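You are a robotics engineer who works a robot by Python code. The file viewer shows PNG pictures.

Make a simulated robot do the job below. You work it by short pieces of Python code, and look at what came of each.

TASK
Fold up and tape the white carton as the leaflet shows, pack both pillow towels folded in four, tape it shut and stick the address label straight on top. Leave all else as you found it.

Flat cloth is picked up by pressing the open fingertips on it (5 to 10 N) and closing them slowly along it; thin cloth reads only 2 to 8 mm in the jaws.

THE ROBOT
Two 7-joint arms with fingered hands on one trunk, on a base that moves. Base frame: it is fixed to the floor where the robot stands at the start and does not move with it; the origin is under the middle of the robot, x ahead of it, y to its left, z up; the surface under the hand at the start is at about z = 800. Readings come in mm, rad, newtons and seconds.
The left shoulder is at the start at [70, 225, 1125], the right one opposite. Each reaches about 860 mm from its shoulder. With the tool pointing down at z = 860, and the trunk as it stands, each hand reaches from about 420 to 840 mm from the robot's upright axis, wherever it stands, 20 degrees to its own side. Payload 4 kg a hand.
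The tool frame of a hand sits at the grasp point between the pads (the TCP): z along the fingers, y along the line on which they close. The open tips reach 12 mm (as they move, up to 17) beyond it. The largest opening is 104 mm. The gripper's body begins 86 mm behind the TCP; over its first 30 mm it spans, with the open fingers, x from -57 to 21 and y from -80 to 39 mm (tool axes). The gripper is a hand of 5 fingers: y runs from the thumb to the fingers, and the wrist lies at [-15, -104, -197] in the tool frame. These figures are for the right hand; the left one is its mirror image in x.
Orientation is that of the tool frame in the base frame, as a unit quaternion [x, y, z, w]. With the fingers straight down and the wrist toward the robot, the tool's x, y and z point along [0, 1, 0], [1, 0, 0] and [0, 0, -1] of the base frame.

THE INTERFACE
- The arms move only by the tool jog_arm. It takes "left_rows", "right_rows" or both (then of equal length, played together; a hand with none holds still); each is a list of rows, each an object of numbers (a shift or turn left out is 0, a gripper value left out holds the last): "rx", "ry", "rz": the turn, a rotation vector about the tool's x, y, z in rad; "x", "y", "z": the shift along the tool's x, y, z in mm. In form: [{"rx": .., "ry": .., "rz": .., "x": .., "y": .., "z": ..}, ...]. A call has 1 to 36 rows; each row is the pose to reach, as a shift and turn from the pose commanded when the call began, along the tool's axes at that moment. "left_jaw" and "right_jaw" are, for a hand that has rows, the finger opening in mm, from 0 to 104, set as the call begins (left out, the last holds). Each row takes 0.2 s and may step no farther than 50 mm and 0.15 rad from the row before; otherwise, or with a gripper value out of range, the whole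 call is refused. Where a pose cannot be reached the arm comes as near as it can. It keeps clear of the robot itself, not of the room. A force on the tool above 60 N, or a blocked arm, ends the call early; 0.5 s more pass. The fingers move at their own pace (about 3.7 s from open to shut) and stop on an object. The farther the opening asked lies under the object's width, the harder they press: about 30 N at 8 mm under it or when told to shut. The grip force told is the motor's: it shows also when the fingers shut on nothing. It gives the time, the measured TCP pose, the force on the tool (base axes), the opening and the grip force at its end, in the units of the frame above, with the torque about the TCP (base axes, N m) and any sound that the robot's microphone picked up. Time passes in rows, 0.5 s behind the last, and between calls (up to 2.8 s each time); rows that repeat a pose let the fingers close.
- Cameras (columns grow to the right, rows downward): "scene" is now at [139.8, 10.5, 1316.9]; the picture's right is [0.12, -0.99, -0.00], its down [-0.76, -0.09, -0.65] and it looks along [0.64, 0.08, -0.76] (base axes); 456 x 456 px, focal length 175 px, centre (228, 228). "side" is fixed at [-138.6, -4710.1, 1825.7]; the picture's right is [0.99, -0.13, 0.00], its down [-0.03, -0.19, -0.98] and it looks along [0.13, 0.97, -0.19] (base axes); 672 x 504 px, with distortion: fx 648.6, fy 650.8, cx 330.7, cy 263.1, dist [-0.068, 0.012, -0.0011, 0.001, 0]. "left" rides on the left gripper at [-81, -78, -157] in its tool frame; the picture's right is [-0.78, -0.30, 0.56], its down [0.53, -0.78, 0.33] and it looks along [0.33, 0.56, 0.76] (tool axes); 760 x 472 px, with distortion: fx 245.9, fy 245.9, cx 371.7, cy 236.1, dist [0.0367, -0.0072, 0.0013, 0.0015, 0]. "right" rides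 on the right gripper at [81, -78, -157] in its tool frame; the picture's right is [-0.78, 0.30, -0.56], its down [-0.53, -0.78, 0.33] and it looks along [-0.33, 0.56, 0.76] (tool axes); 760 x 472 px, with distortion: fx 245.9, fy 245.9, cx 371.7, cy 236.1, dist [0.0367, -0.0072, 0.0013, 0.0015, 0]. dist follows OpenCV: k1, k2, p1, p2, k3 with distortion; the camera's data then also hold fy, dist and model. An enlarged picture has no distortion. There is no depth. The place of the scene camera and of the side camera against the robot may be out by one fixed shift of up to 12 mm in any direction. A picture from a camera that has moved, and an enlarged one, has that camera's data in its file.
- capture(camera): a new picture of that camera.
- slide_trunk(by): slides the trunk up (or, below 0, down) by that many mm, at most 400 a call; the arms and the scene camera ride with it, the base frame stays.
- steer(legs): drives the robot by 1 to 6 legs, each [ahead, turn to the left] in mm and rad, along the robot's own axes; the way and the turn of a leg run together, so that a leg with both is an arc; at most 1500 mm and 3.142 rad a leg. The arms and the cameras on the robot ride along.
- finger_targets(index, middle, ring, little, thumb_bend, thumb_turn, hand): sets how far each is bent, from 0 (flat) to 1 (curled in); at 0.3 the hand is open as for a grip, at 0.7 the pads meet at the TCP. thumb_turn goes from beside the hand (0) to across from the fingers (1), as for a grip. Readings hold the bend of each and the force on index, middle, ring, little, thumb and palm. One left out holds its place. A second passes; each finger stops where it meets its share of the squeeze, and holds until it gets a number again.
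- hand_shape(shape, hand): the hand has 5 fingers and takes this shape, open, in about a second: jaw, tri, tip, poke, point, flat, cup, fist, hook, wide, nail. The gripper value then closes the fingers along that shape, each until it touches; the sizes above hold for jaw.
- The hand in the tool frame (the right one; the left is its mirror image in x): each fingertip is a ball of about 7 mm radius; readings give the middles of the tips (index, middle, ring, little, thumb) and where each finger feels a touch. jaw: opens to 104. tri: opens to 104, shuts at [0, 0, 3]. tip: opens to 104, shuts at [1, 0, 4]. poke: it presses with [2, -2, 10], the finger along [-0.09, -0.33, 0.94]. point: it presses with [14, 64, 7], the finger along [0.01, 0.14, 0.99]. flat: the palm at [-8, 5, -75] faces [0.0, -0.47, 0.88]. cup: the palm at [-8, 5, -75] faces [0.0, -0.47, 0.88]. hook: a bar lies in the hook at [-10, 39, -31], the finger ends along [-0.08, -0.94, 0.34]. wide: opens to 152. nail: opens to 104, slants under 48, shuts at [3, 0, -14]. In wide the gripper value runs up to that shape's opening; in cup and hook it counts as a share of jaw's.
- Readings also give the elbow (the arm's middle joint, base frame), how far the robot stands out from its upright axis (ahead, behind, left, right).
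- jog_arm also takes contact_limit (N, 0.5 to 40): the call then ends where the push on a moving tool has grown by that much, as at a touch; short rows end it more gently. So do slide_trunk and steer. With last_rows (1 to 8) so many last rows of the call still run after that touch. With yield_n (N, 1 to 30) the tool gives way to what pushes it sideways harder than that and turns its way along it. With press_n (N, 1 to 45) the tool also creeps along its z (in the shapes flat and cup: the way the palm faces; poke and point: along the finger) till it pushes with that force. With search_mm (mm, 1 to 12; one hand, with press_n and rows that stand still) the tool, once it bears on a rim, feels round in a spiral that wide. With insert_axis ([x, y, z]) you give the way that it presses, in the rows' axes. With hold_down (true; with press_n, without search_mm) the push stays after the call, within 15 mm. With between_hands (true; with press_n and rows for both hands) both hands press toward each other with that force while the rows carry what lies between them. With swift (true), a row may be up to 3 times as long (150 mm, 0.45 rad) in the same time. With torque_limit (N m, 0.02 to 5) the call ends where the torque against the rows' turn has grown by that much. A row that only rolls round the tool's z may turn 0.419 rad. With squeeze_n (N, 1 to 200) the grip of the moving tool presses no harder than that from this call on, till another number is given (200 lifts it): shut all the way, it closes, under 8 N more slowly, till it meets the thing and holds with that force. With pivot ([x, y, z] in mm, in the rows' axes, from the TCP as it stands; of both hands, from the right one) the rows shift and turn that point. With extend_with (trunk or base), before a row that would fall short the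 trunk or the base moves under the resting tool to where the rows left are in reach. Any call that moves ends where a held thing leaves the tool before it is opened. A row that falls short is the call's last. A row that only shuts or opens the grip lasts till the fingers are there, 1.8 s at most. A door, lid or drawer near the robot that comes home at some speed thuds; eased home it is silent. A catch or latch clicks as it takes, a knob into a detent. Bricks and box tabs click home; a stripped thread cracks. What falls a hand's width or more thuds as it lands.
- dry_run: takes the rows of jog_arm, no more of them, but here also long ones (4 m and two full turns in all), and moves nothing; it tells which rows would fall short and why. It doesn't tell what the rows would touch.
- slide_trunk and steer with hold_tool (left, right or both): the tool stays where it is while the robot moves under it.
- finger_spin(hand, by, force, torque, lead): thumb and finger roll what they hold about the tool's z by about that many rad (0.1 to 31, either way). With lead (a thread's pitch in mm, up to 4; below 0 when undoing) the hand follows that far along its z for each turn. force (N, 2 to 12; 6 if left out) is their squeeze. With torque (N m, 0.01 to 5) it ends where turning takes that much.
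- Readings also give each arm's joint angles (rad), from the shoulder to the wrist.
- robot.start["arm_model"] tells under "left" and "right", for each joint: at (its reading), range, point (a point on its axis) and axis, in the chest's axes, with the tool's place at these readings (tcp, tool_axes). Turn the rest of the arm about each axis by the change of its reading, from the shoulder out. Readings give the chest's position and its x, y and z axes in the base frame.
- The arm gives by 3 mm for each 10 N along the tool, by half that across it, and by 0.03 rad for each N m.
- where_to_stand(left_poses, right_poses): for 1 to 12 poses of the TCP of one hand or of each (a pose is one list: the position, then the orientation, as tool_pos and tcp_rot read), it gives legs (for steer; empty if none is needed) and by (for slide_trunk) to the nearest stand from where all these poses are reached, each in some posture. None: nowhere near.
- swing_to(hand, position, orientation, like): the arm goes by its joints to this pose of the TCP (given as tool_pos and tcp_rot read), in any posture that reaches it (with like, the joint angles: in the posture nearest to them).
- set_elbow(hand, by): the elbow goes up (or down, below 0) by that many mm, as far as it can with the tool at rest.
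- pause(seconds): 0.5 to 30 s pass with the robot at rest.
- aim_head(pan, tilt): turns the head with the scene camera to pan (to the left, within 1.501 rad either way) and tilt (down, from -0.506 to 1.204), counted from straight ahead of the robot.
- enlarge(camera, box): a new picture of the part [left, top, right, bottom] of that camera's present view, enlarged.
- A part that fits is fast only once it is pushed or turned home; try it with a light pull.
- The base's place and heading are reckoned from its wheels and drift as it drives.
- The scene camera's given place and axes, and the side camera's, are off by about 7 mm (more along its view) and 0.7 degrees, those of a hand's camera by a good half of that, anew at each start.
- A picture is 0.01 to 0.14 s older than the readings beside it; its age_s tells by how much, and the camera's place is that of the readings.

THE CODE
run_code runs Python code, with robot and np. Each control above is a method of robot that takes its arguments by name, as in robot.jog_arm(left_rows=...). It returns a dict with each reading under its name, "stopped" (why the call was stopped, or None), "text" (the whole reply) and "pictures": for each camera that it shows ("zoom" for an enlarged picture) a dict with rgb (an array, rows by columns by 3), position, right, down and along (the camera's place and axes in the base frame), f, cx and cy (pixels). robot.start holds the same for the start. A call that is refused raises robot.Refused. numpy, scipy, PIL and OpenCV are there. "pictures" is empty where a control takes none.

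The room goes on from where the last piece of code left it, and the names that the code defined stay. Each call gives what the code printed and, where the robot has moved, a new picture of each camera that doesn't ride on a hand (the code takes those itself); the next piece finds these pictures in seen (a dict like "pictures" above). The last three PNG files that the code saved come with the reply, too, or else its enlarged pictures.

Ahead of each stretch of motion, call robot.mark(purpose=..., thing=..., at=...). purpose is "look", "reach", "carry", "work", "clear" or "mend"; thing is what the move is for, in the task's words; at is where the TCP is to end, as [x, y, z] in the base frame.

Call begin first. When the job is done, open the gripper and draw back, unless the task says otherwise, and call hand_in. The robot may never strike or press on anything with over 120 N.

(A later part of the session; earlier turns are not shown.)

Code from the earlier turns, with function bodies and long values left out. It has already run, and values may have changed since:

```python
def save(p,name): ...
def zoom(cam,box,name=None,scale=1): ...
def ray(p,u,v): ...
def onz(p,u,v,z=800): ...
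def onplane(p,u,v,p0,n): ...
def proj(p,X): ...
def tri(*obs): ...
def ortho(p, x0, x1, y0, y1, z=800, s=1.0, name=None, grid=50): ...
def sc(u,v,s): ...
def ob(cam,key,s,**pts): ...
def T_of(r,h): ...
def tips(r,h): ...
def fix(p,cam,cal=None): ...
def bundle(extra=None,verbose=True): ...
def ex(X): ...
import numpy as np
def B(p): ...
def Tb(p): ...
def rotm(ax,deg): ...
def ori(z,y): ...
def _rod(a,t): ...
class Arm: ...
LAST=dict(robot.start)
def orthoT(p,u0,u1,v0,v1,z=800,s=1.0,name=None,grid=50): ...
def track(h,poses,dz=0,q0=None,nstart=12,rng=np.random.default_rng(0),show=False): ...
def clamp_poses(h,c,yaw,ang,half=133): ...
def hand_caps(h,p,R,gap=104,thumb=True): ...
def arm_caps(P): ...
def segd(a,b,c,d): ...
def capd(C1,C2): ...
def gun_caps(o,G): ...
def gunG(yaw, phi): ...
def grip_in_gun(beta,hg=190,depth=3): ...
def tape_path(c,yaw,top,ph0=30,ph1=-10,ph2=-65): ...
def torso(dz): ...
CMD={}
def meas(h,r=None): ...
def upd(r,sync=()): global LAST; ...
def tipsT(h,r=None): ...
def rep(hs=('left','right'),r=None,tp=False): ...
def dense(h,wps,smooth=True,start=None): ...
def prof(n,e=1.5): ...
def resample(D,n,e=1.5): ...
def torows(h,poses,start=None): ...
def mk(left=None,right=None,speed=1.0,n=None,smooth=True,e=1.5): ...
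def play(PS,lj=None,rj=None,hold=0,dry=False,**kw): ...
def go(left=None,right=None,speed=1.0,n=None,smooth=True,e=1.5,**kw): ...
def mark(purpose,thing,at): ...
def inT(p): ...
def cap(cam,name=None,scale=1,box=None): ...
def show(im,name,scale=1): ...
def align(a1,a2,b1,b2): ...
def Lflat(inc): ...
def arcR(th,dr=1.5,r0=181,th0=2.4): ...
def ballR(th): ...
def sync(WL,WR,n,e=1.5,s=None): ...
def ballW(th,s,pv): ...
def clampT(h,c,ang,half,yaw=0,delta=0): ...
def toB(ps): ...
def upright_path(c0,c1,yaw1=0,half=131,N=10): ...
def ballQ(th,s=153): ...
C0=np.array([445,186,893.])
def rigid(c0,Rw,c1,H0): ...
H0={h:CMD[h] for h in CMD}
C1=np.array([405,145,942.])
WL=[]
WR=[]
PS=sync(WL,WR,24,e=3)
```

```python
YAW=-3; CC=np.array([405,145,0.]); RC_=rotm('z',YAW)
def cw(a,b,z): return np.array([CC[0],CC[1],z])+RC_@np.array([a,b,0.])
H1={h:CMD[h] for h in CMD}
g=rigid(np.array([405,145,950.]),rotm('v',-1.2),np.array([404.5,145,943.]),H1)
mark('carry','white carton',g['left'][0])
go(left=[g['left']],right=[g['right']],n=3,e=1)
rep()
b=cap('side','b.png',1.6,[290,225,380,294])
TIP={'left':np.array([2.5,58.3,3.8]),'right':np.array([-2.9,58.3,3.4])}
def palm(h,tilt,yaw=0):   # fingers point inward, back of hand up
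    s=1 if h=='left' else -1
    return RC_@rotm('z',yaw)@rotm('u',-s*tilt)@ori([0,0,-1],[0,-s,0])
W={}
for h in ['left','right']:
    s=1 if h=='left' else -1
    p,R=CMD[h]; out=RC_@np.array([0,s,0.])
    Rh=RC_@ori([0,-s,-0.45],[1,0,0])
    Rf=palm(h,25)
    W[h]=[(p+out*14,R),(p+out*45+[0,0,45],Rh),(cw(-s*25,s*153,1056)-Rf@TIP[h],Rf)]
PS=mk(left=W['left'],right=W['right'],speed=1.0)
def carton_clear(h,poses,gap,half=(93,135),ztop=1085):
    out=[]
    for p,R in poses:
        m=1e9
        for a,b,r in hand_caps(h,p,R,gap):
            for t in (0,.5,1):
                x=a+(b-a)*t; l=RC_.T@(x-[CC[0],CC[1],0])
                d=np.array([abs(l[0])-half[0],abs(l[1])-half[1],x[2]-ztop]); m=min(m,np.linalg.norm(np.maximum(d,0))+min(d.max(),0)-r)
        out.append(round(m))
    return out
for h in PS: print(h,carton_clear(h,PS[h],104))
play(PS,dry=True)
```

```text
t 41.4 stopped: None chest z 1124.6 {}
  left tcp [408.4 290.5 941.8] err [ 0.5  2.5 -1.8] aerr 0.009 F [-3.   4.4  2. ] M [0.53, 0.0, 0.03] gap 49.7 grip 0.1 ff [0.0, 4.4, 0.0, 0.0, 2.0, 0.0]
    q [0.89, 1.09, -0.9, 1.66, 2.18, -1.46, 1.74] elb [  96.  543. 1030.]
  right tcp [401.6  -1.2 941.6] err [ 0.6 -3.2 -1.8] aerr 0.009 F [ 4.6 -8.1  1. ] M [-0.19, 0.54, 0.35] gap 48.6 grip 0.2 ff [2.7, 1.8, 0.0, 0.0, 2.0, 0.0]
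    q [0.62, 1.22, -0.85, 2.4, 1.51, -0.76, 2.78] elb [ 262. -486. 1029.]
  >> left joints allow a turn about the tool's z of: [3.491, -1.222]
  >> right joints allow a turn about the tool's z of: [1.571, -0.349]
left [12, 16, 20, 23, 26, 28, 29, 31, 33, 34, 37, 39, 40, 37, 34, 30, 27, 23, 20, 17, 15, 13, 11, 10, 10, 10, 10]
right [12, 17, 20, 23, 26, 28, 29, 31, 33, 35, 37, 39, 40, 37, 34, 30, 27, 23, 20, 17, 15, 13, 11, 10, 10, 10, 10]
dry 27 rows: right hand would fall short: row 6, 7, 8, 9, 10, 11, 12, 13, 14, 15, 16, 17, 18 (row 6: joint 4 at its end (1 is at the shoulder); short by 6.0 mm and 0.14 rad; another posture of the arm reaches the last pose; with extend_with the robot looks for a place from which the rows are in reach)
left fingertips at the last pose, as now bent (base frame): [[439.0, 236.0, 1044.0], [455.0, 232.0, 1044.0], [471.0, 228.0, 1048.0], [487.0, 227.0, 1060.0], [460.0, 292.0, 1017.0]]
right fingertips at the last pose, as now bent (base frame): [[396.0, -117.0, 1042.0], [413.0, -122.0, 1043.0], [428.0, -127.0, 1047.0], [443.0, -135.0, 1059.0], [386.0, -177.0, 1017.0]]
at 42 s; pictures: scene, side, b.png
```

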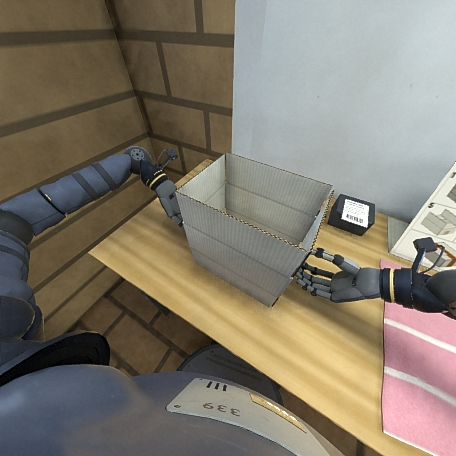

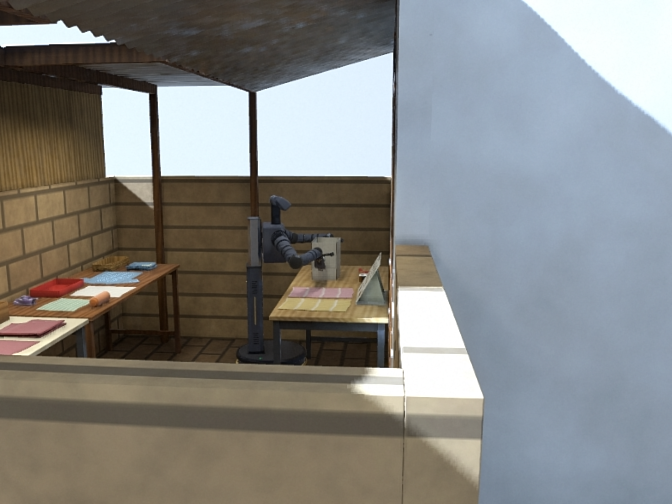

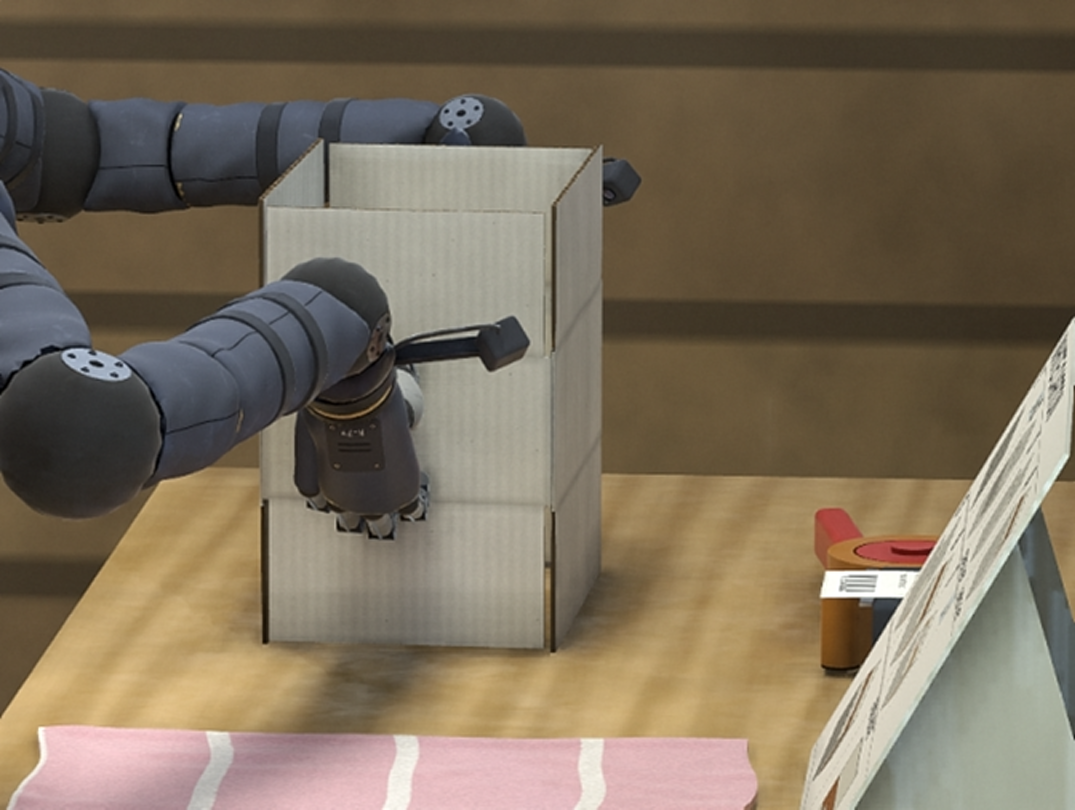

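```python
h='right'; p,R=CMD[h]; out=RC_@np.array([0,-1,0.]); Rf=palm(h,25)
W[h]=[(p+out*14,R),(p+out*70+[45,0,40],RC_@rotm('z',12)@ori([0,1,-0.3],[1,0,0])),(cw(25,-153,1056)-Rf@TIP[h],Rf)]
PS=mk(left=W['left'],right=W['right'],speed=1.0)
print(carton_clear(h,PS[h],104))
print([round(np.linalg.norm(B(p+R@[-15,-104,-197])-[70,-225,1125])) for p,R in PS[h]])
play(PS,dry=True)
```

```text
[11, 22, 30, 37, 43, 47, 51, 53, 54, 55, 55, 54, 53, 51, 46, 41, 37, 33, 29, 26, 22, 19, 16, 14, 12, 10, 10]
[269, 264, 261, 259, 259, 260, 261, 264, 267, 270, 274, 277, 280, 285, 292, 299, 305, 310, 314, 317, 319, 320, 320, 319, 317, 313, 312]
dry 27 rows: every row is in reach
left fingertips at the last pose, as now bent (base frame): [[439.0, 236.0, 1044.0], [455.0, 232.0, 1044.0], [471.0, 228.0, 1048.0], [487.0, 227.0, 1060.0], [460.0, 292.0, 1017.0]]
right fingertips at the last pose, as now bent (base frame): [[396.0, -117.0, 1042.0], [413.0, -122.0, 1043.0], [428.0, -127.0, 1047.0], [443.0, -135.0, 1059.0], [386.0, -177.0, 1017.0]]
at 42 s; pictures: scene, side
```

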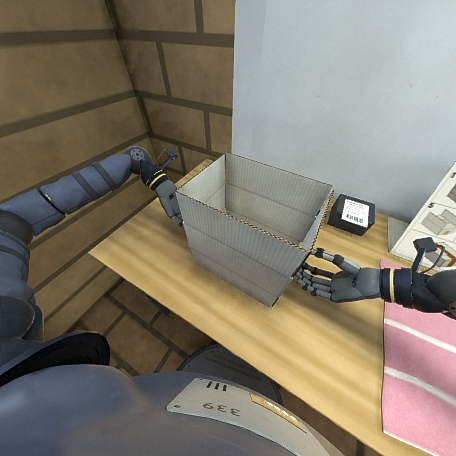

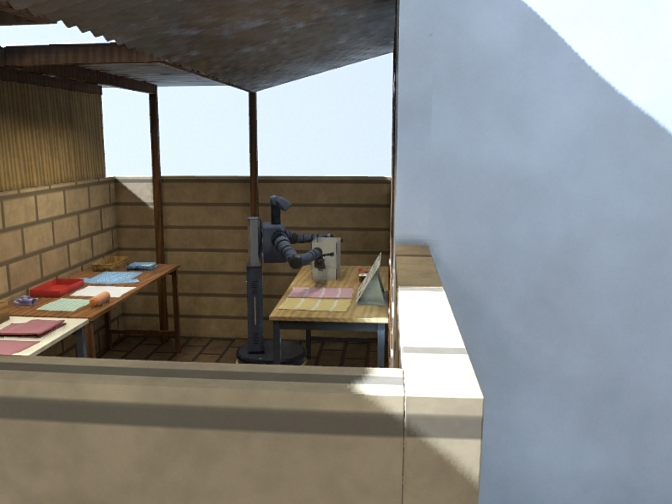

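```python
PS=mk(left=W['left'],right=W['right'],speed=1.0,e=2.5)
mark('reach','short bottom flaps',W['left'][-1][0])
play(PS,lj=104,rj=104)
rep(tp=True)
c=cap('scene','c.png',2.4,[130,110,370,350]); b=cap('side','b.png',1.6,[290,225,380,294])
```

```text
t 47.9 stopped: None chest z 1124.7 {}
  left tcp [ 387.9  353.  1033.6] err [-0.5 -0.6 -1.2] aerr 0.005 F [-0.1 -0.6 -0.7] M [0.07, -0.01, -0.32] gap 97.8 grip 0.1 ff [0.0, 0.0, 0.1, 0.0, 0.0, 0.0]
    q [0.94, 0.92, -0.43, 1.52, 2.24, -1.83, -1.08] elb [ 142.  523. 1016.]
    tips [[378.8, 300.3, 1054.5], [395.4, 297.7, 1053.5], [412.3, 296.6, 1059.6], [427.5, 308.5, 1071.7], [391.1, 407.5, 1007.3]]
  right tcp [ 416.3  -63.6 1033. ] err [ 0.1 -0.5 -1.4] aerr 0.010 F [ 2.4 -1.5 -0.1] M [0.34, 0.41, -0.03] gap 94.3 grip 0.0 ff [0.1, 0.0, 0.1, 0.0, 0.1, 0.1]
    q [1.24, 1.37, -1.06, 2.25, -0.95, 0.8, 2.53] elb [ 261. -502. 1108.]
    tips [[413.7, -8.7, 1055.5], [430.3, -10.1, 1055.3], [448.7, -11.6, 1058.4], [462.1, -22.5, 1073.8], [413.1, -117.5, 1007.2]]
  >> left joints allow a turn about the tool's z of: [1.571, -4.538]
  >> right joints allow a turn about the tool's z of: [0.175, -4.189]
at 49 s; pictures: scene, side, c.png, b.png
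```

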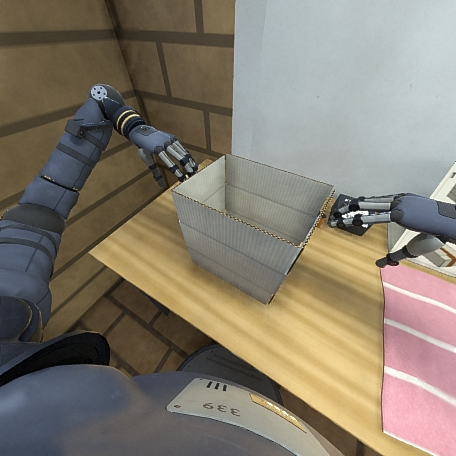

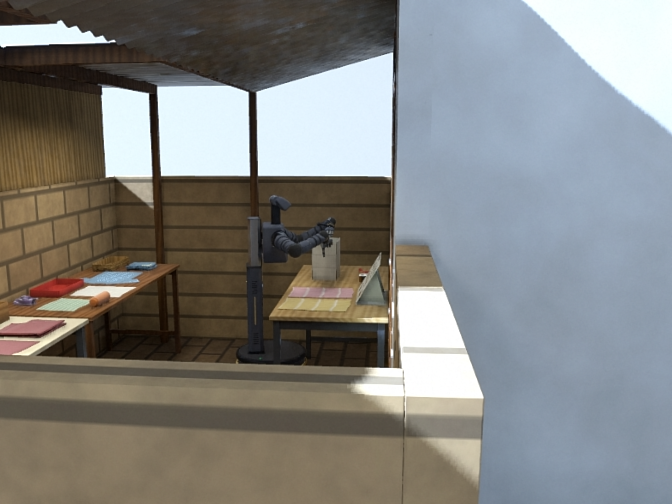

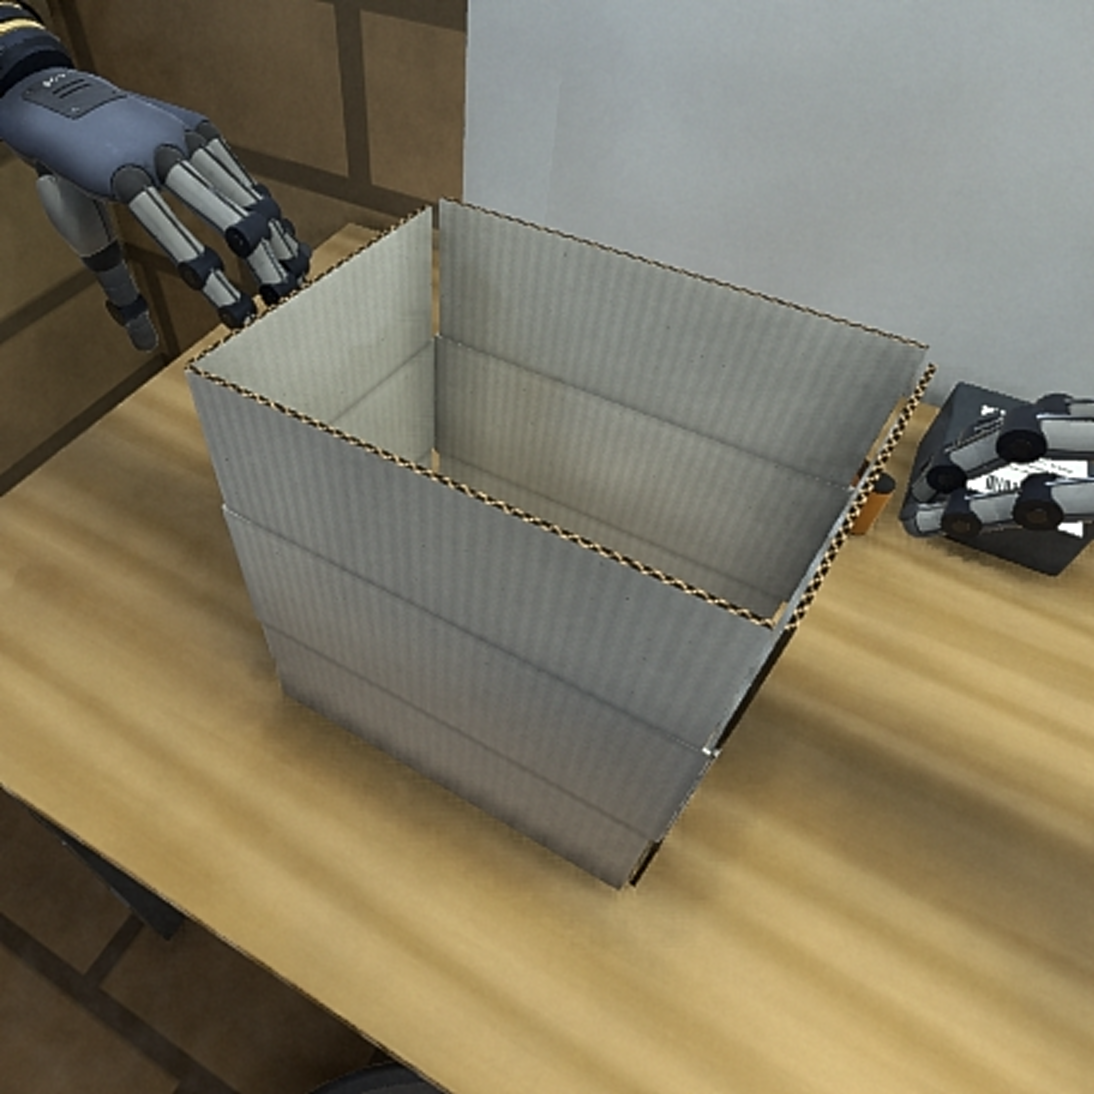

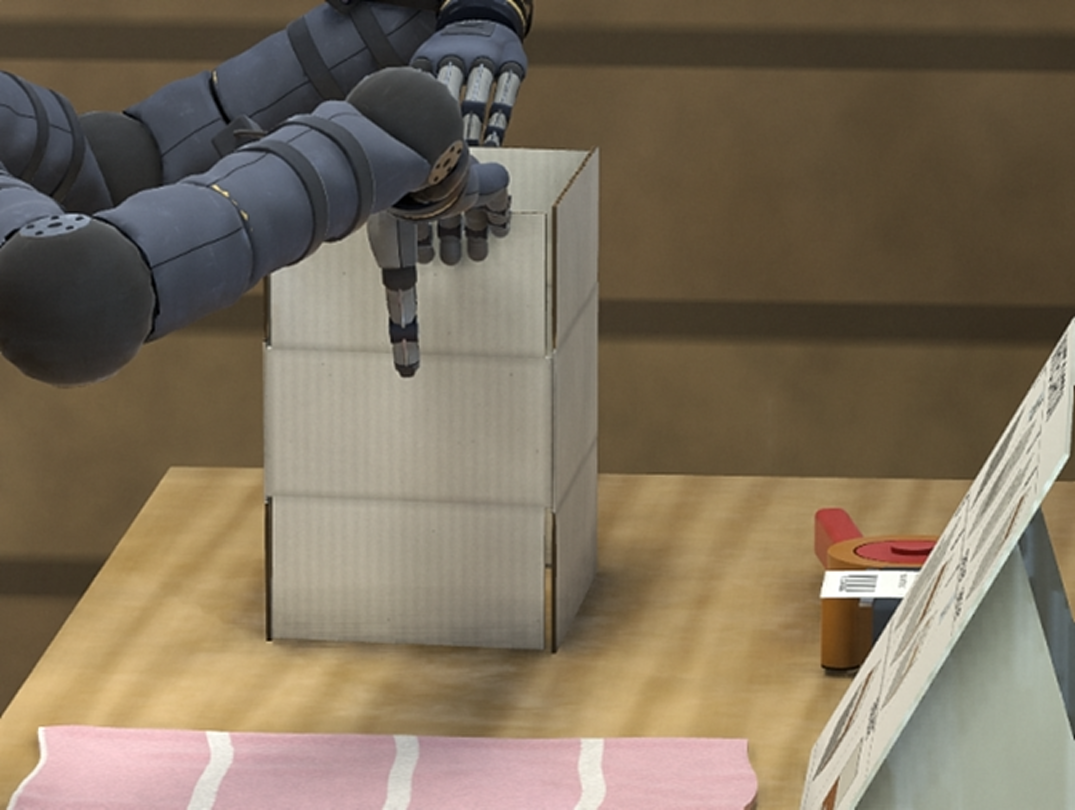

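```python
pts={}
for n,(u,v),(us,vs) in [('longNL',(192,370),None or (0,0)),('longNR',(773,624),(0,0)),('longFL',(441,199),(598,148)),('longFR',(928,347),(554,207)),('shNR',(792,627),(0,0)),('shFR',(933,368),(546,212)),('shFL',(431,207),(0,0)),('botNR',(621,889),(269,640)),('botNL',(283,693),(0,0)),('wallNR',(712,751),(268,346))]:
    if us: X,e=tri((c,u/2.4,v/2.4),(b,us/1.6,vs/1.6))
    else: X,e=onz(c,u/2.4,v/2.4,800 if 'bot' in n else (1084 if 'long' in n else 1080)),None
    pts[n]=X; print(n,X,e)
def quad(NL,NR,FL,FR):
    c_=(NL+NR+FL+FR)/4; l=(NL-NR+FL-FR)/2; s=(FL-NL+FR-NR)/2
    return c_,np.linalg.norm(l[:2]),np.degrees(np.arctan2(-l[0],l[1])),np.linalg.norm(s[:2]),np.degrees(np.arctan2(s[1],s[0]))
print(quad(*[pts['long'+k] for k in ['NL','NR','FL','FR']]))
```

```text
longNL [ 317.9  280.9 1084. ] None
longNR [ 312.2   34.  1084. ] None
longFL [ 504.2  266.4 1080.7] [0.4, 0.4]
longFR [ 495.    12.5 1082.5] [0.1, 0.1]
shNR [ 317.5   27.8 1080. ] None
shFR [ 489.5    7.4 1078.6] [1.5, 1.5]
shFL [ 494.2  267.  1080. ] None
botNR [314.1  32.8 800.3] [0.2, 0.2]
botNL [319.6 286.4 800. ] None
wallNR [315.1  29.2 989.2] [0.4, 0.4]
(array([ 407.3,  148.4, 1082.8]), np.float64(250.514766546602), np.float64(-1.704988092595932), np.float64(185.34860303495816), np.float64(-5.569471827430821))
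at 49 s; pictures: none, as the robot has not moved
```

```python
YAW=-2.5; CC=np.array([406,147,0.]); RC_=rotm('z',YAW)
for h in TIP: TIP[h]=np.array(LAST[h+'_fingertips'])[:2].mean(0)
def shortpose(h,al,zh=989,r=68,a=25,tilt=25):
    s=1 if h=='left' else -1; t=np.radians(al); R=palm(h,tilt)
    return cw(-s*a,s*(130+11*np.cos(t)-r*np.sin(t)),zh+r*np.cos(t)+11*np.sin(t))-R@TIP[h],R
als=[0,15,30,45,60,75,87]
PS=sync([shortpose('left',a) for a in als],[shortpose('right',a) for a in als],12)
r=play(PS,dry=True)
if 'every row' in r['text']:
    mark('work','short bottom flaps',PS['left'][-1][0])
    play(PS); rep()
    c=cap('scene','c.png',2.4,[130,110,370,350]); b=cap('side','b.png',1.6,[290,225,380,294]); a=cap('right','a.png',1.5)
```

```text
dry 12 rows: every row is in reach
left fingertips at the last pose, as now bent (base frame): [[411.0, 129.0, 1003.0], [427.0, 122.0, 1003.0], [442.0, 119.0, 1007.0], [460.0, 127.0, 1020.0], [444.0, 231.0, 956.0]]
right fingertips at the last pose, as now bent (base frame): [[429.0, -6.0, 1003.0], [445.0, -10.0, 1003.0], [462.0, -15.0, 1006.0], [473.0, -29.0, 1021.0], [407.0, -113.0, 954.0]]
t 53.9 stopped: None chest z 1125.6 {}
  left tcp [383.1 263.3 982.9] err [-0.9 -1.3  0.1] aerr 0.003 F [-0.2 -1.4  4. ] M [0.15, -0.06, -0.05] gap 95.8 grip 0.0 ff [0.8, 2.1, 0.1, 0.1, 0.0, 0.0]
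    q [0.78, 0.86, -0.47, 1.77, 2.15, -1.58, -1.02] elb [136. 509. 980.]
  right tcp [423.2  28.1 981.8] err [-0.3 -0.9  0.6] aerr 0.012 F [ 1.4 -2.7  4.9] M [0.12, 0.37, 0.14] gap 99.1 grip 0.1 ff [1.3, 1.7, 0.0, 0.1, 0.1, 0.0]
    q [1.23, 1.07, -1.22, 2.22, -1.37, 0.65, 2.82] elb [ 337. -445. 1074.]
  >> left joints allow a turn about the tool's z of: [2.094, -4.363]
  >> right joints allow a turn about the tool's z of: [0.0, -5.934]
at 56 s; pictures: scene, side, c.png, b.png, a.png
```

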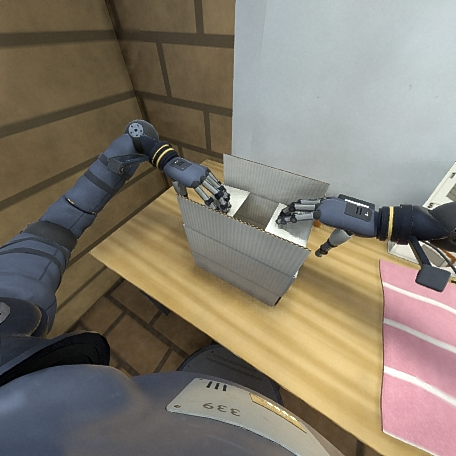

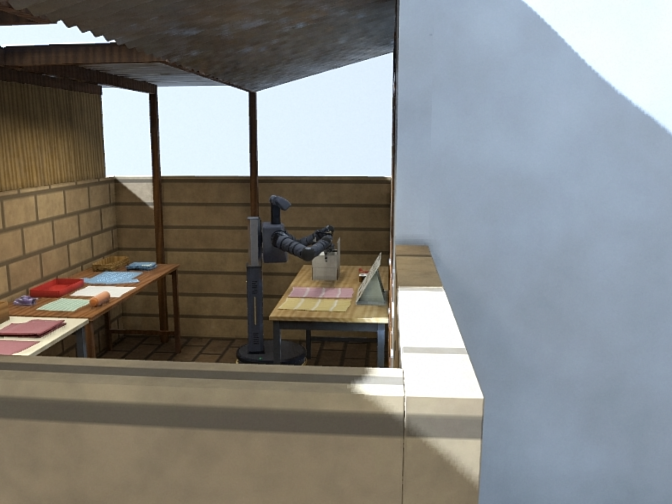

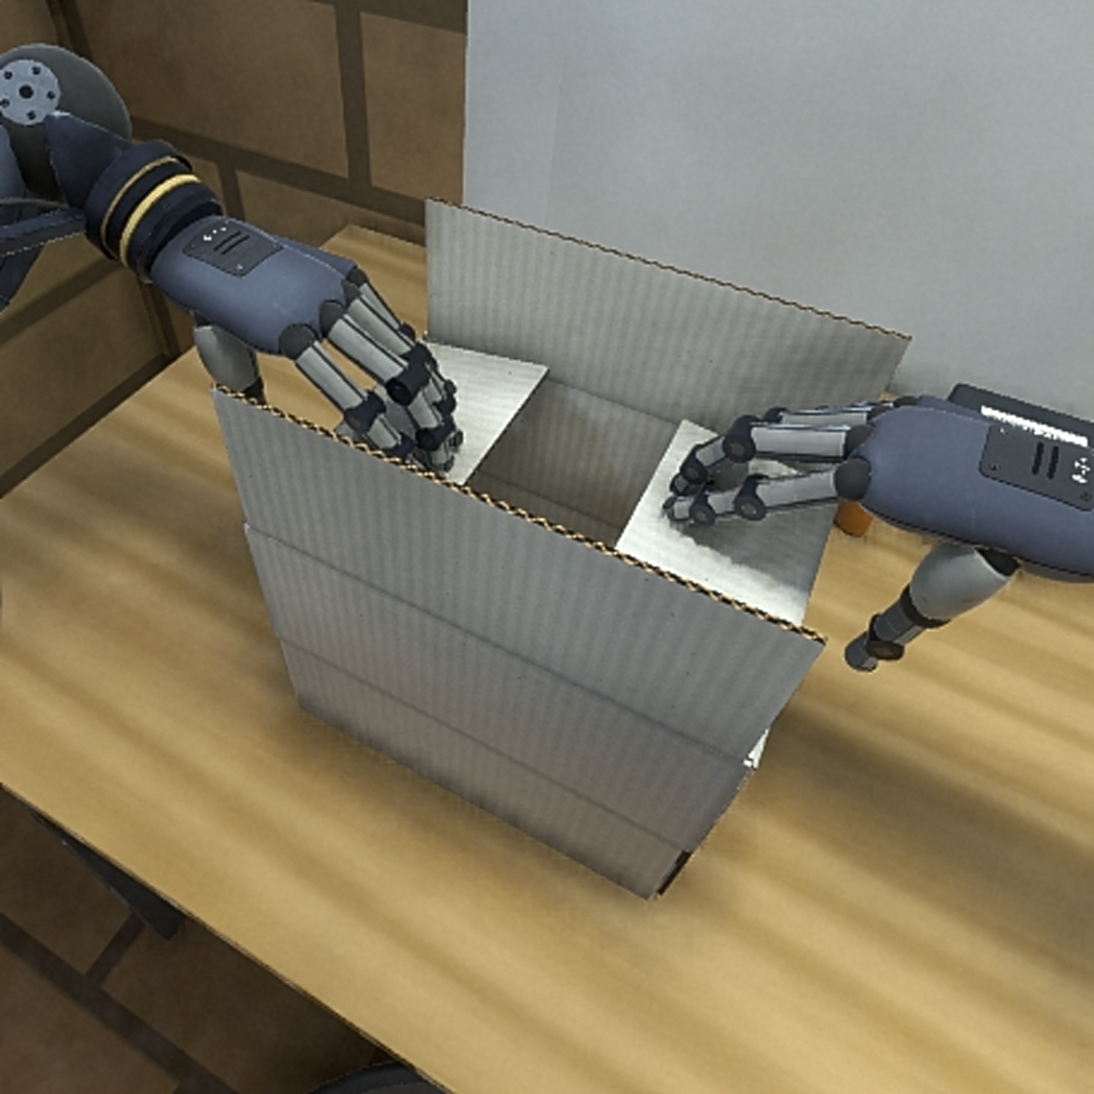

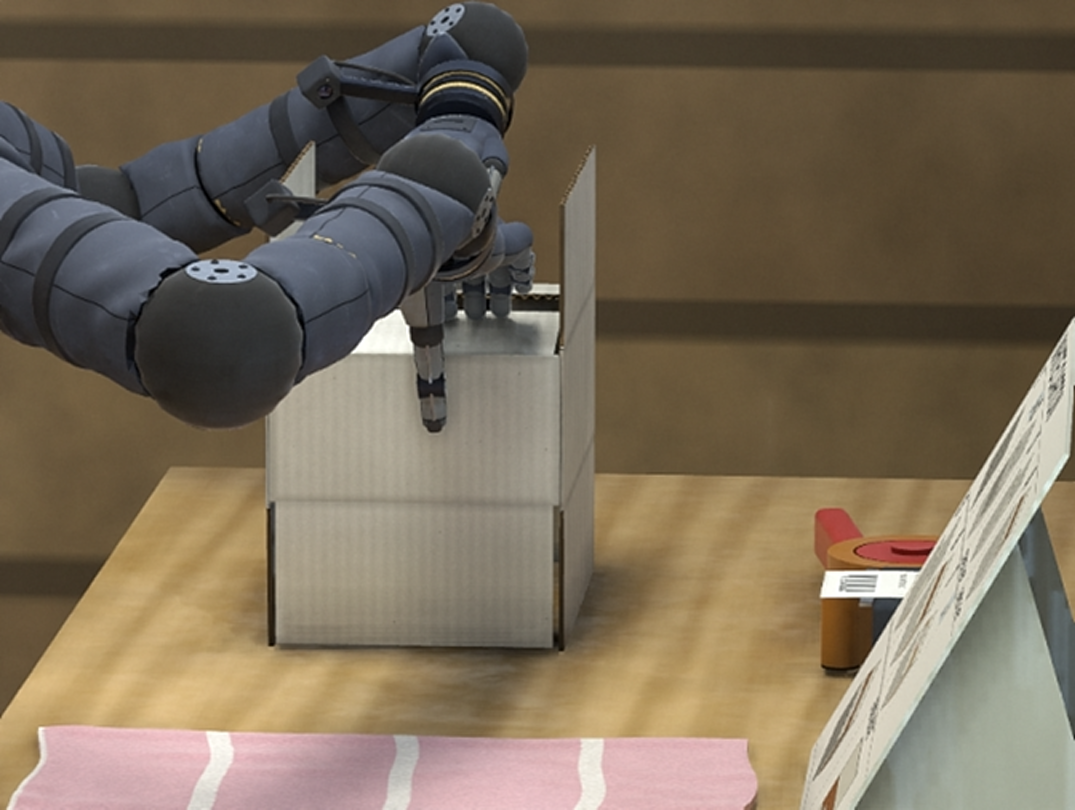

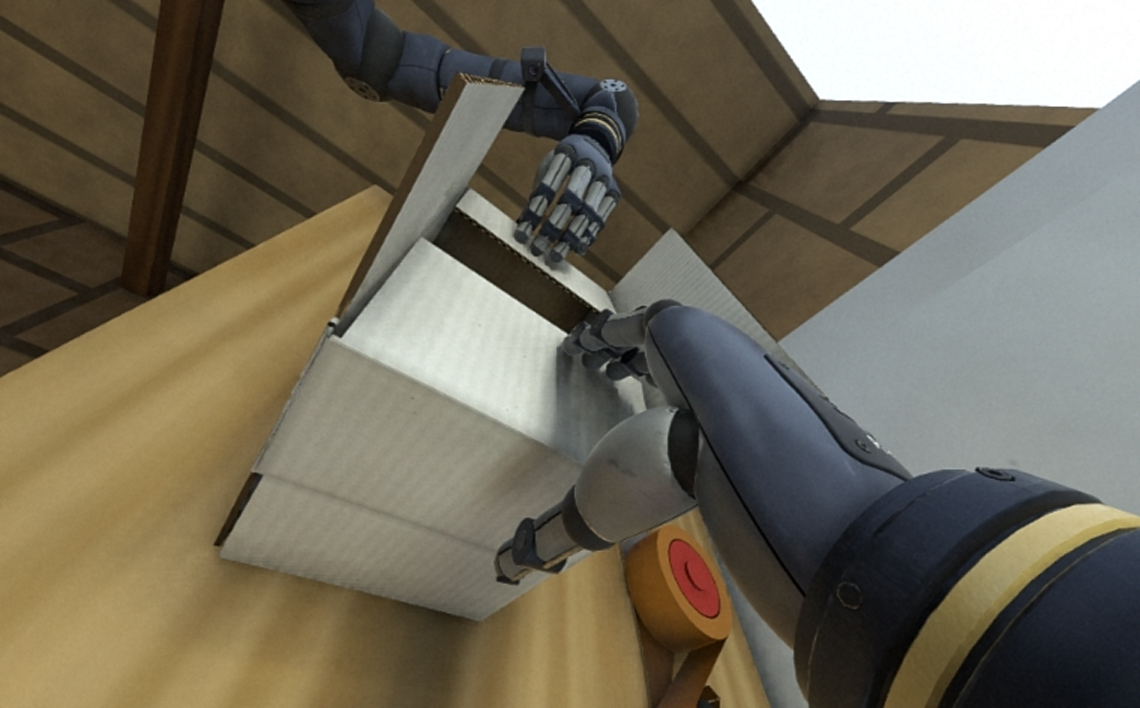

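```python
als=[95,102,110]
PS=sync([shortpose('left',a) for a in als],[shortpose('right',a) for a in als],7,e=1)
mark('work','short bottom flaps',PS['left'][-1][0])
play(PS,contact_limit=5); rep(tp=True)
c=cap('scene','c.png',2.4,[130,110,370,350]); b=cap('side','b.png',1.6,[290,225,380,294])
```

```text
t 57.6 stopped: None chest z 1125.6 {}
  left tcp [383.1 263.2 956.4] err [-0.8 -1.   1. ] aerr 0.003 F [-1.9 -3.2  6. ] M [0.4, -0.06, 0.11] gap 95.6 grip 0.1 ff [3.2, 0.0, 0.1, 0.0, 0.0, 0.1]
    q [0.72, 0.86, -0.48, 1.76, 2.12, -1.57, -1.08] elb [127. 507. 971.]
    tips [[375.4, 215.3, 974.1], [391.0, 208.0, 978.2], [408.0, 207.2, 982.8], [423.9, 217.0, 997.3], [385.9, 317.5, 929.6]]
  right tcp [423.2  28.6 953.9] err [-0.3 -0.7  0.1] aerr 0.011 F [ 1.9 -2.3  4. ] M [0.23, 0.28, 0.09] gap 101.2 grip 0.0 ff [0.3, 2.6, 0.0, 0.0, 0.0, 0.1]
    q [1.17, 1.07, -1.25, 2.22, -1.41, 0.6, 2.78] elb [ 334. -445. 1063.]
    tips [[420.0, 83.0, 977.4], [437.1, 84.6, 976.2], [454.7, 79.8, 979.4], [468.5, 70.0, 995.1], [420.2, -22.7, 927.5]]
  >> left joints allow a turn about the tool's z of: [2.094, -3.665]
  >> right joints allow a turn about the tool's z of: [0.0, -5.934]
at 59 s; pictures: scene, side, c.png, b.png
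```

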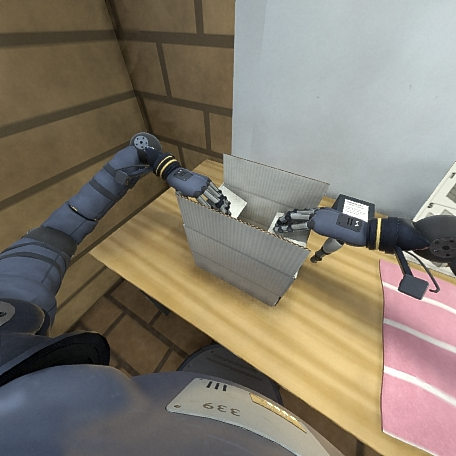

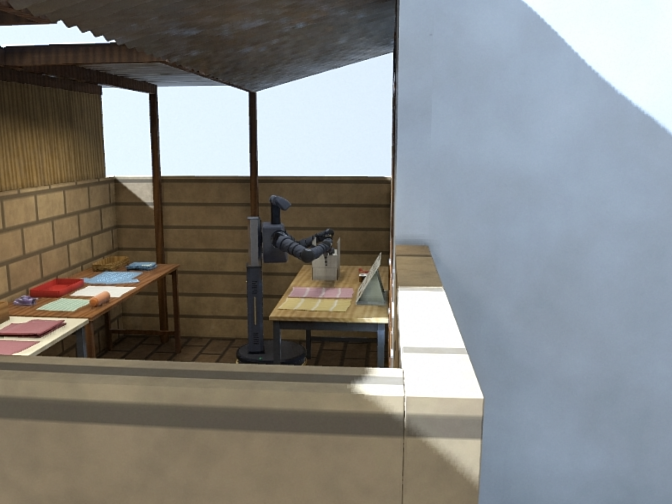

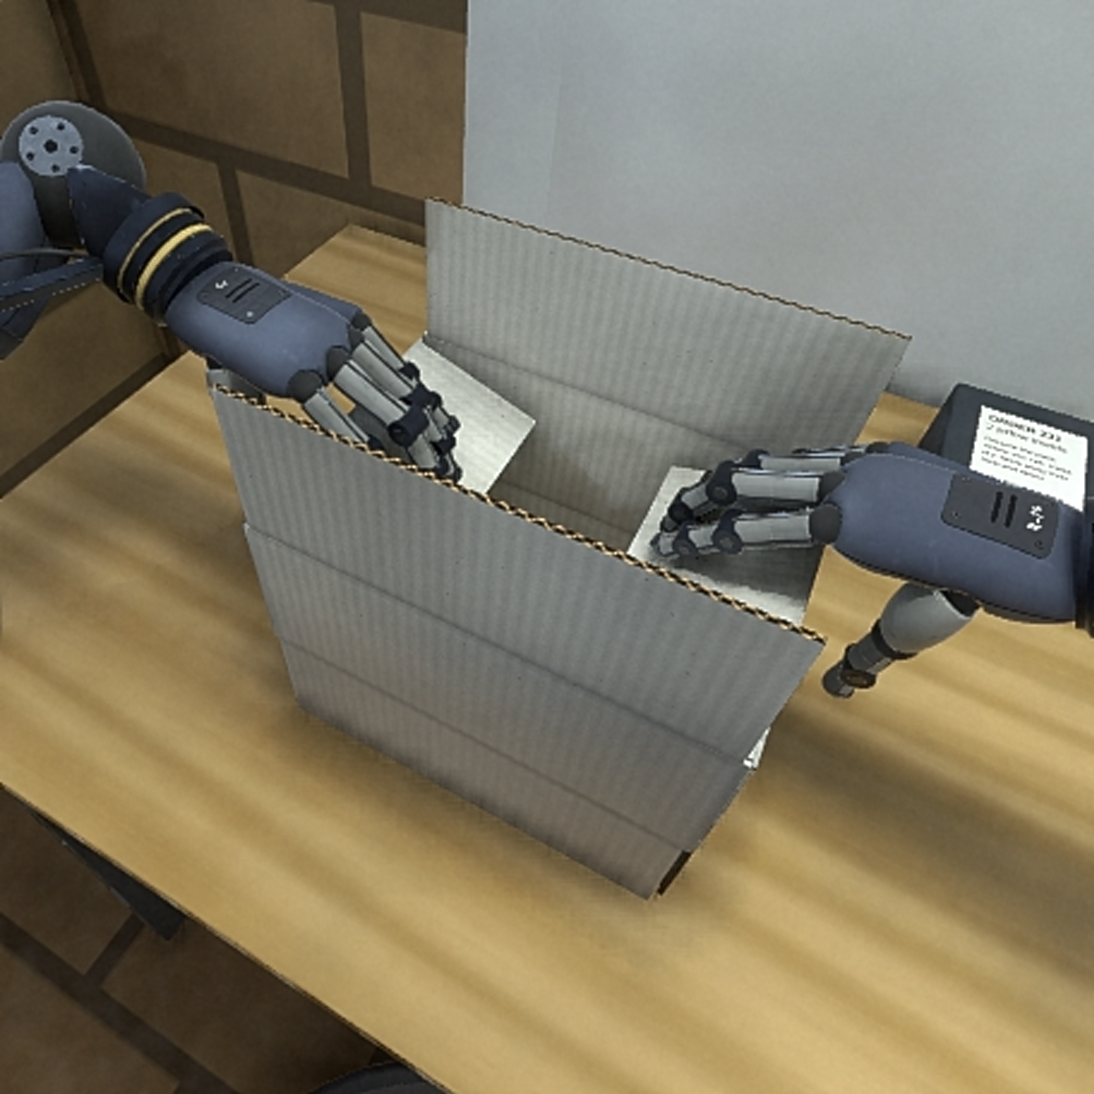

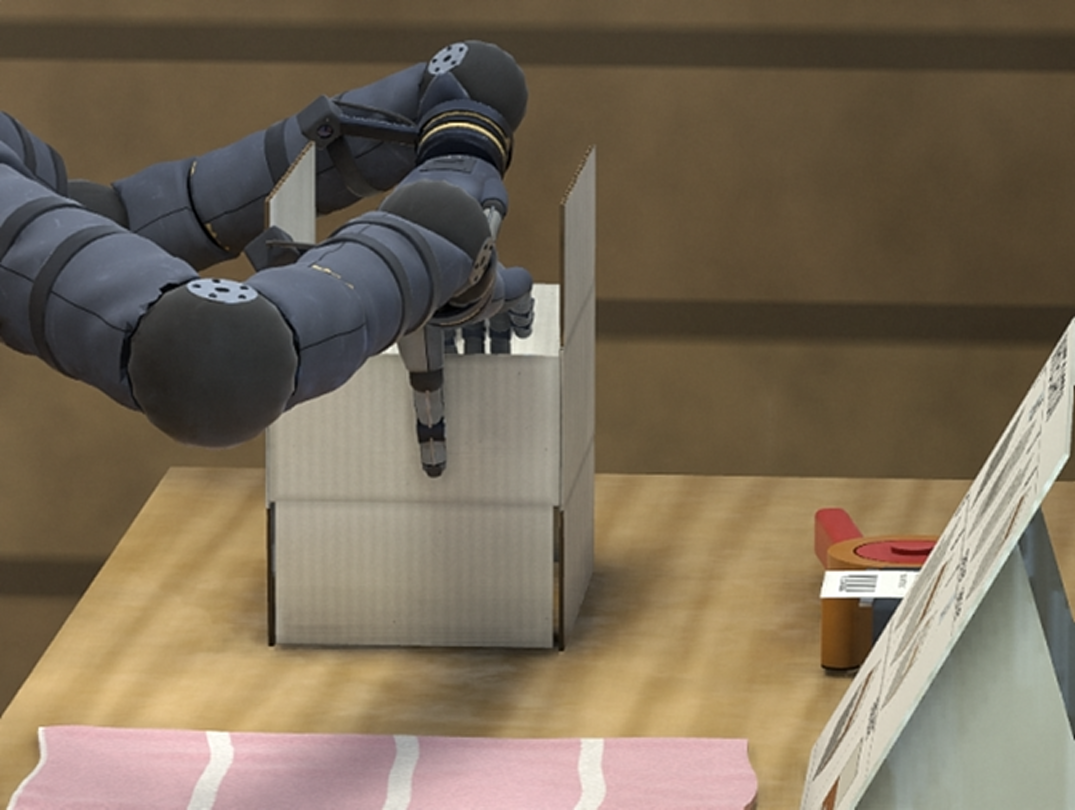

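```python
pp={n:onz(c,u/2.4,v/2.4,1082) for n,(u,v) in dict(NL=(217,389),NR=(823,637),FL=(427,200),FR=(911,339)).items()}
print(pp,quad(**pp))
JT={'right':np.array([[5.1,57.4,3],[-10.9,59.2,3.8],[-28.1,58.5,-.2],[-43.1,56.6,-19.6],[-.2,-59.4,2]])}; JT['left']=JT['right']*[-1,1,1]
def flap_push(h,R,side,al,rc,b,zh=992,idx=(0,1,2,3)):
    # side=+1 far flap, -1 near flap; fingertip that leads touches the flap at radius rc
    t=np.radians(al); e=RC_@np.array([-side*np.sin(t),0,np.cos(t)]); n=RC_@np.array([side*np.cos(t),0,np.sin(t)])
    T=JT[h][list(idx)]@R.T; d=T@n; w=np.exp(-(d-d.min())/2.0); w/=w.sum()
    vv=RC_@[0,1,0]
    return cw(side*90,b,zh)+n*(11-d.min())+e*(rc-w@(T@e))-vv*(w@(T@vv))
YAW=-1; CC=np.array([406,144,0.]); RC_=rotm('z',YAW)
RLn=palm('left',-3); RRf=palm('right',-3,10)
for al in [0,20,40,60,80,90]:
    pL=flap_push('left',RLn,-1,al,np.interp(al,[0,90],[72,60]),20); pR=flap_push('right',RRf,1,al,np.interp(al,[0,90],[68,70]),-20)
    print(al,pL,pR,round(capd(hand_caps('left',pL,RLn),hand_caps('right',pR,RRf))))
pL=flap_push('left',RLn,-1,0,72,20)+[-8,0,0]; pR=flap_push('right',RRf,1,0,68,-20)+[8,0,0]
W={}
for h,p,R in [('left',pL,RLn),('right',pR,RRf)]:
    p0,R0=CMD[h]; s=1 if h=='left' else -1
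    Rm=palm(h,8)
    W[h]=[(p0+[0,s*8,75],palm(h,18)),(np.array([p0[0]-s*12,p0[1]+s*5,1102]),Rm),(np.array([p[0]-s*3,p[1]+s*8,1102]),R),(p,R)]
PS=mk(left=W['left'],right=W['right'])
play(PS,dry=True)
```

```text
{'NL': array([ 315.6,  266.5, 1082. ]), 'NR': array([ 317.2,   18. , 1082. ]), 'FL': array([ 497.8,  271.7, 1082. ]), 'FR': array([ 499.7,   19.5, 1082. ])} (array([ 407.6,  143.9, 1082. ]), np.float64(250.31712663124995), np.float64(0.3976382880880858), np.float64(182.35022433340913), np.float64(1.0485280494433438))
0 [ 263.3  224.1 1047.4] [ 520.6   66.6 1066. ] 178
20 [ 287.8  223.6 1044.8] [ 496.5   67.  1066.1] 130
40 [ 317.8  223.7 1046. ] [ 473.7   67.4 1057.9] 79
60 [ 340.1  223.6 1036.9] [ 454.7   67.6 1042.4] 40
80 [ 360.4  223.4 1019.6] [ 438.2   66.7 1021.8] 13
90 [ 371.   222.9 1009.9] [ 428.4   65.1 1009.9] 10
dry 10 rows: every row is in reach
left fingertips at the last pose, as now bent (base frame): [[278.0, 118.0, 1039.0], [293.0, 106.0, 1039.0], [308.0, 101.0, 1043.0], [324.0, 100.0, 1062.0], [309.0, 224.0, 1049.0]]
right fingertips at the last pose, as now bent (base frame): [[529.0, 13.0, 1059.0], [546.0, 12.0, 1058.0], [563.0, 11.0, 1062.0], [578.0, 9.0, 1081.0], [528.0, -105.0, 1066.0]]
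at 61 s; pictures: scene, side
```

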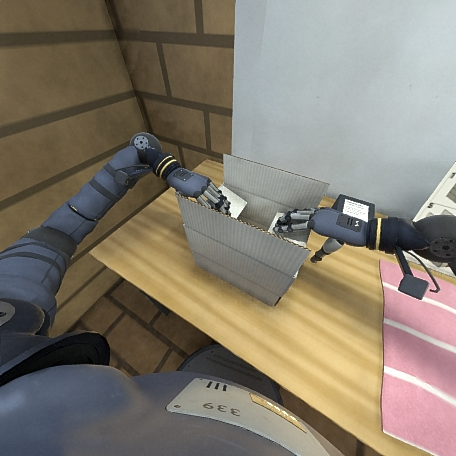

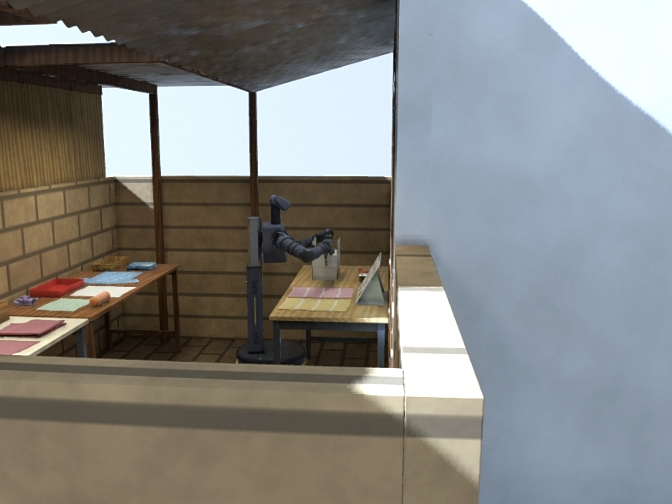

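```python
YAW=0.5; CC=np.array([407.6,144,0.]); RC_=rotm('z',YAW)
RLn=palm('left',-3); RRf=palm('right',-3,10)
def flap_clear(h,poses,gap=104,ztop=1083):
    out=[]
    for p,R in poses:
        m=1e9
        for a,b,r in hand_caps(h,p,R,gap):
            for t in (0,.25,.5,.75,1):
                x=a+(b-a)*t; l=RC_.T@(x-[CC[0],CC[1],0])
                d=np.array([abs(abs(l[0])-91.5)-2,abs(l[1])-128,x[2]-ztop]); m=min(m,np.linalg.norm(np.maximum(d,0))-r)
        out.append(round(m))
    return out
pL=flap_push('left',RLn,-1,0,72,20)+[-9,0,0]; pR=flap_push('right',RRf,1,0,68,-20)+[9,0,0]
W={}
for h,p,R in [('left',pL,RLn),('right',pR,RRf)]:
    p0,R0=CMD[h]; s=1 if h=='left' else -1
    W[h]=[(p0+[0,s*8,75],palm(h,18)),(np.array([p0[0]-s*6,p0[1]+s*0,1106]),palm(h,4)),(np.array([p[0]-s*4,p[1]+s*8,1106]),R),(p,R)]
PS=mk(left=W['left'],right=W['right'],n=14)
for h in PS: print(flap_clear(h,PS[h]))
r=play(PS,dry=True)
if 'every row' in r['text']:
    mark('reach','long bottom flaps',pL)
    play(PS); rep(tp=True)
    c=cap('scene','c.png',2.4,[130,110,370,350]); b=cap('side','b.png',1.6,[290,225,380,294]); a=cap('right','a.png',1.5)
```

```text
[43, 43, 47, 50, 51, 52, 39, 17, 13, 14, 30, 18, 7, 6]
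[14, 14, 19, 21, 26, 36, 42, 28, 16, 12, 12, 13, 5, 3]
dry 14 rows: every row is in reach
left fingertips at the last pose, as now bent (base frame): [[277.0, 114.0, 1038.0], [292.0, 103.0, 1039.0], [308.0, 98.0, 1043.0], [324.0, 97.0, 1062.0], [306.0, 221.0, 1049.0]]
right fingertips at the last pose, as now bent (base frame): [[532.0, 15.0, 1059.0], [549.0, 14.0, 1058.0], [566.0, 14.0, 1062.0], [581.0, 12.0, 1081.0], [535.0, -103.0, 1066.0]]
t 66.1 stopped: None chest z 1125.1 {}
  left tcp [ 253.8  219.8 1045.5] err [-0.1 -0.5 -1.9] aerr 0.003 F [-1.8 -0.5  0.1] M [0.09, -0.3, 0.13] gap 98.5 grip 0.1 ff [0.0, 0.0, 0.0, 0.0, 0.1, 0.1]
    q [1.22, 1.0, -0.64, 2.34, 2.13, -1.59, -0.36] elb [ 142.  538. 1075.]
    tips [[248.2, 161.4, 1039.7], [264.5, 161.2, 1038.7], [281.6, 159.2, 1042.8], [297.0, 161.7, 1060.5], [253.6, 280.3, 1047.7]]
  right tcp [ 534.6   68.4 1064.2] err [ 1.4 -1.2 -1.8] aerr 0.005 F [-0.1 -0.2  1. ] M [0.0, 0.24, -0.01] gap 102.0 grip 0.0 ff [0.0, 0.0, 0.0, 0.0, 0.1, 0.0]
    q [1.73, 0.51, -1.38, 1.44, -1.14, 1.36, 2.57] elb [ 432. -286. 1176.]
    tips [[518.6, 124.8, 1057.7], [534.8, 127.0, 1057.6], [552.5, 131.2, 1061.6], [566.6, 133.2, 1079.8], [544.5, 11.5, 1065.5]]
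  >> left joints allow a turn about the tool's z of: [2.967, -0.524]
  >> right joints allow a turn about the tool's z of: [0.349, -1.222]
at 66 s; pictures: scene, side, c.png, b.png, a.png
```

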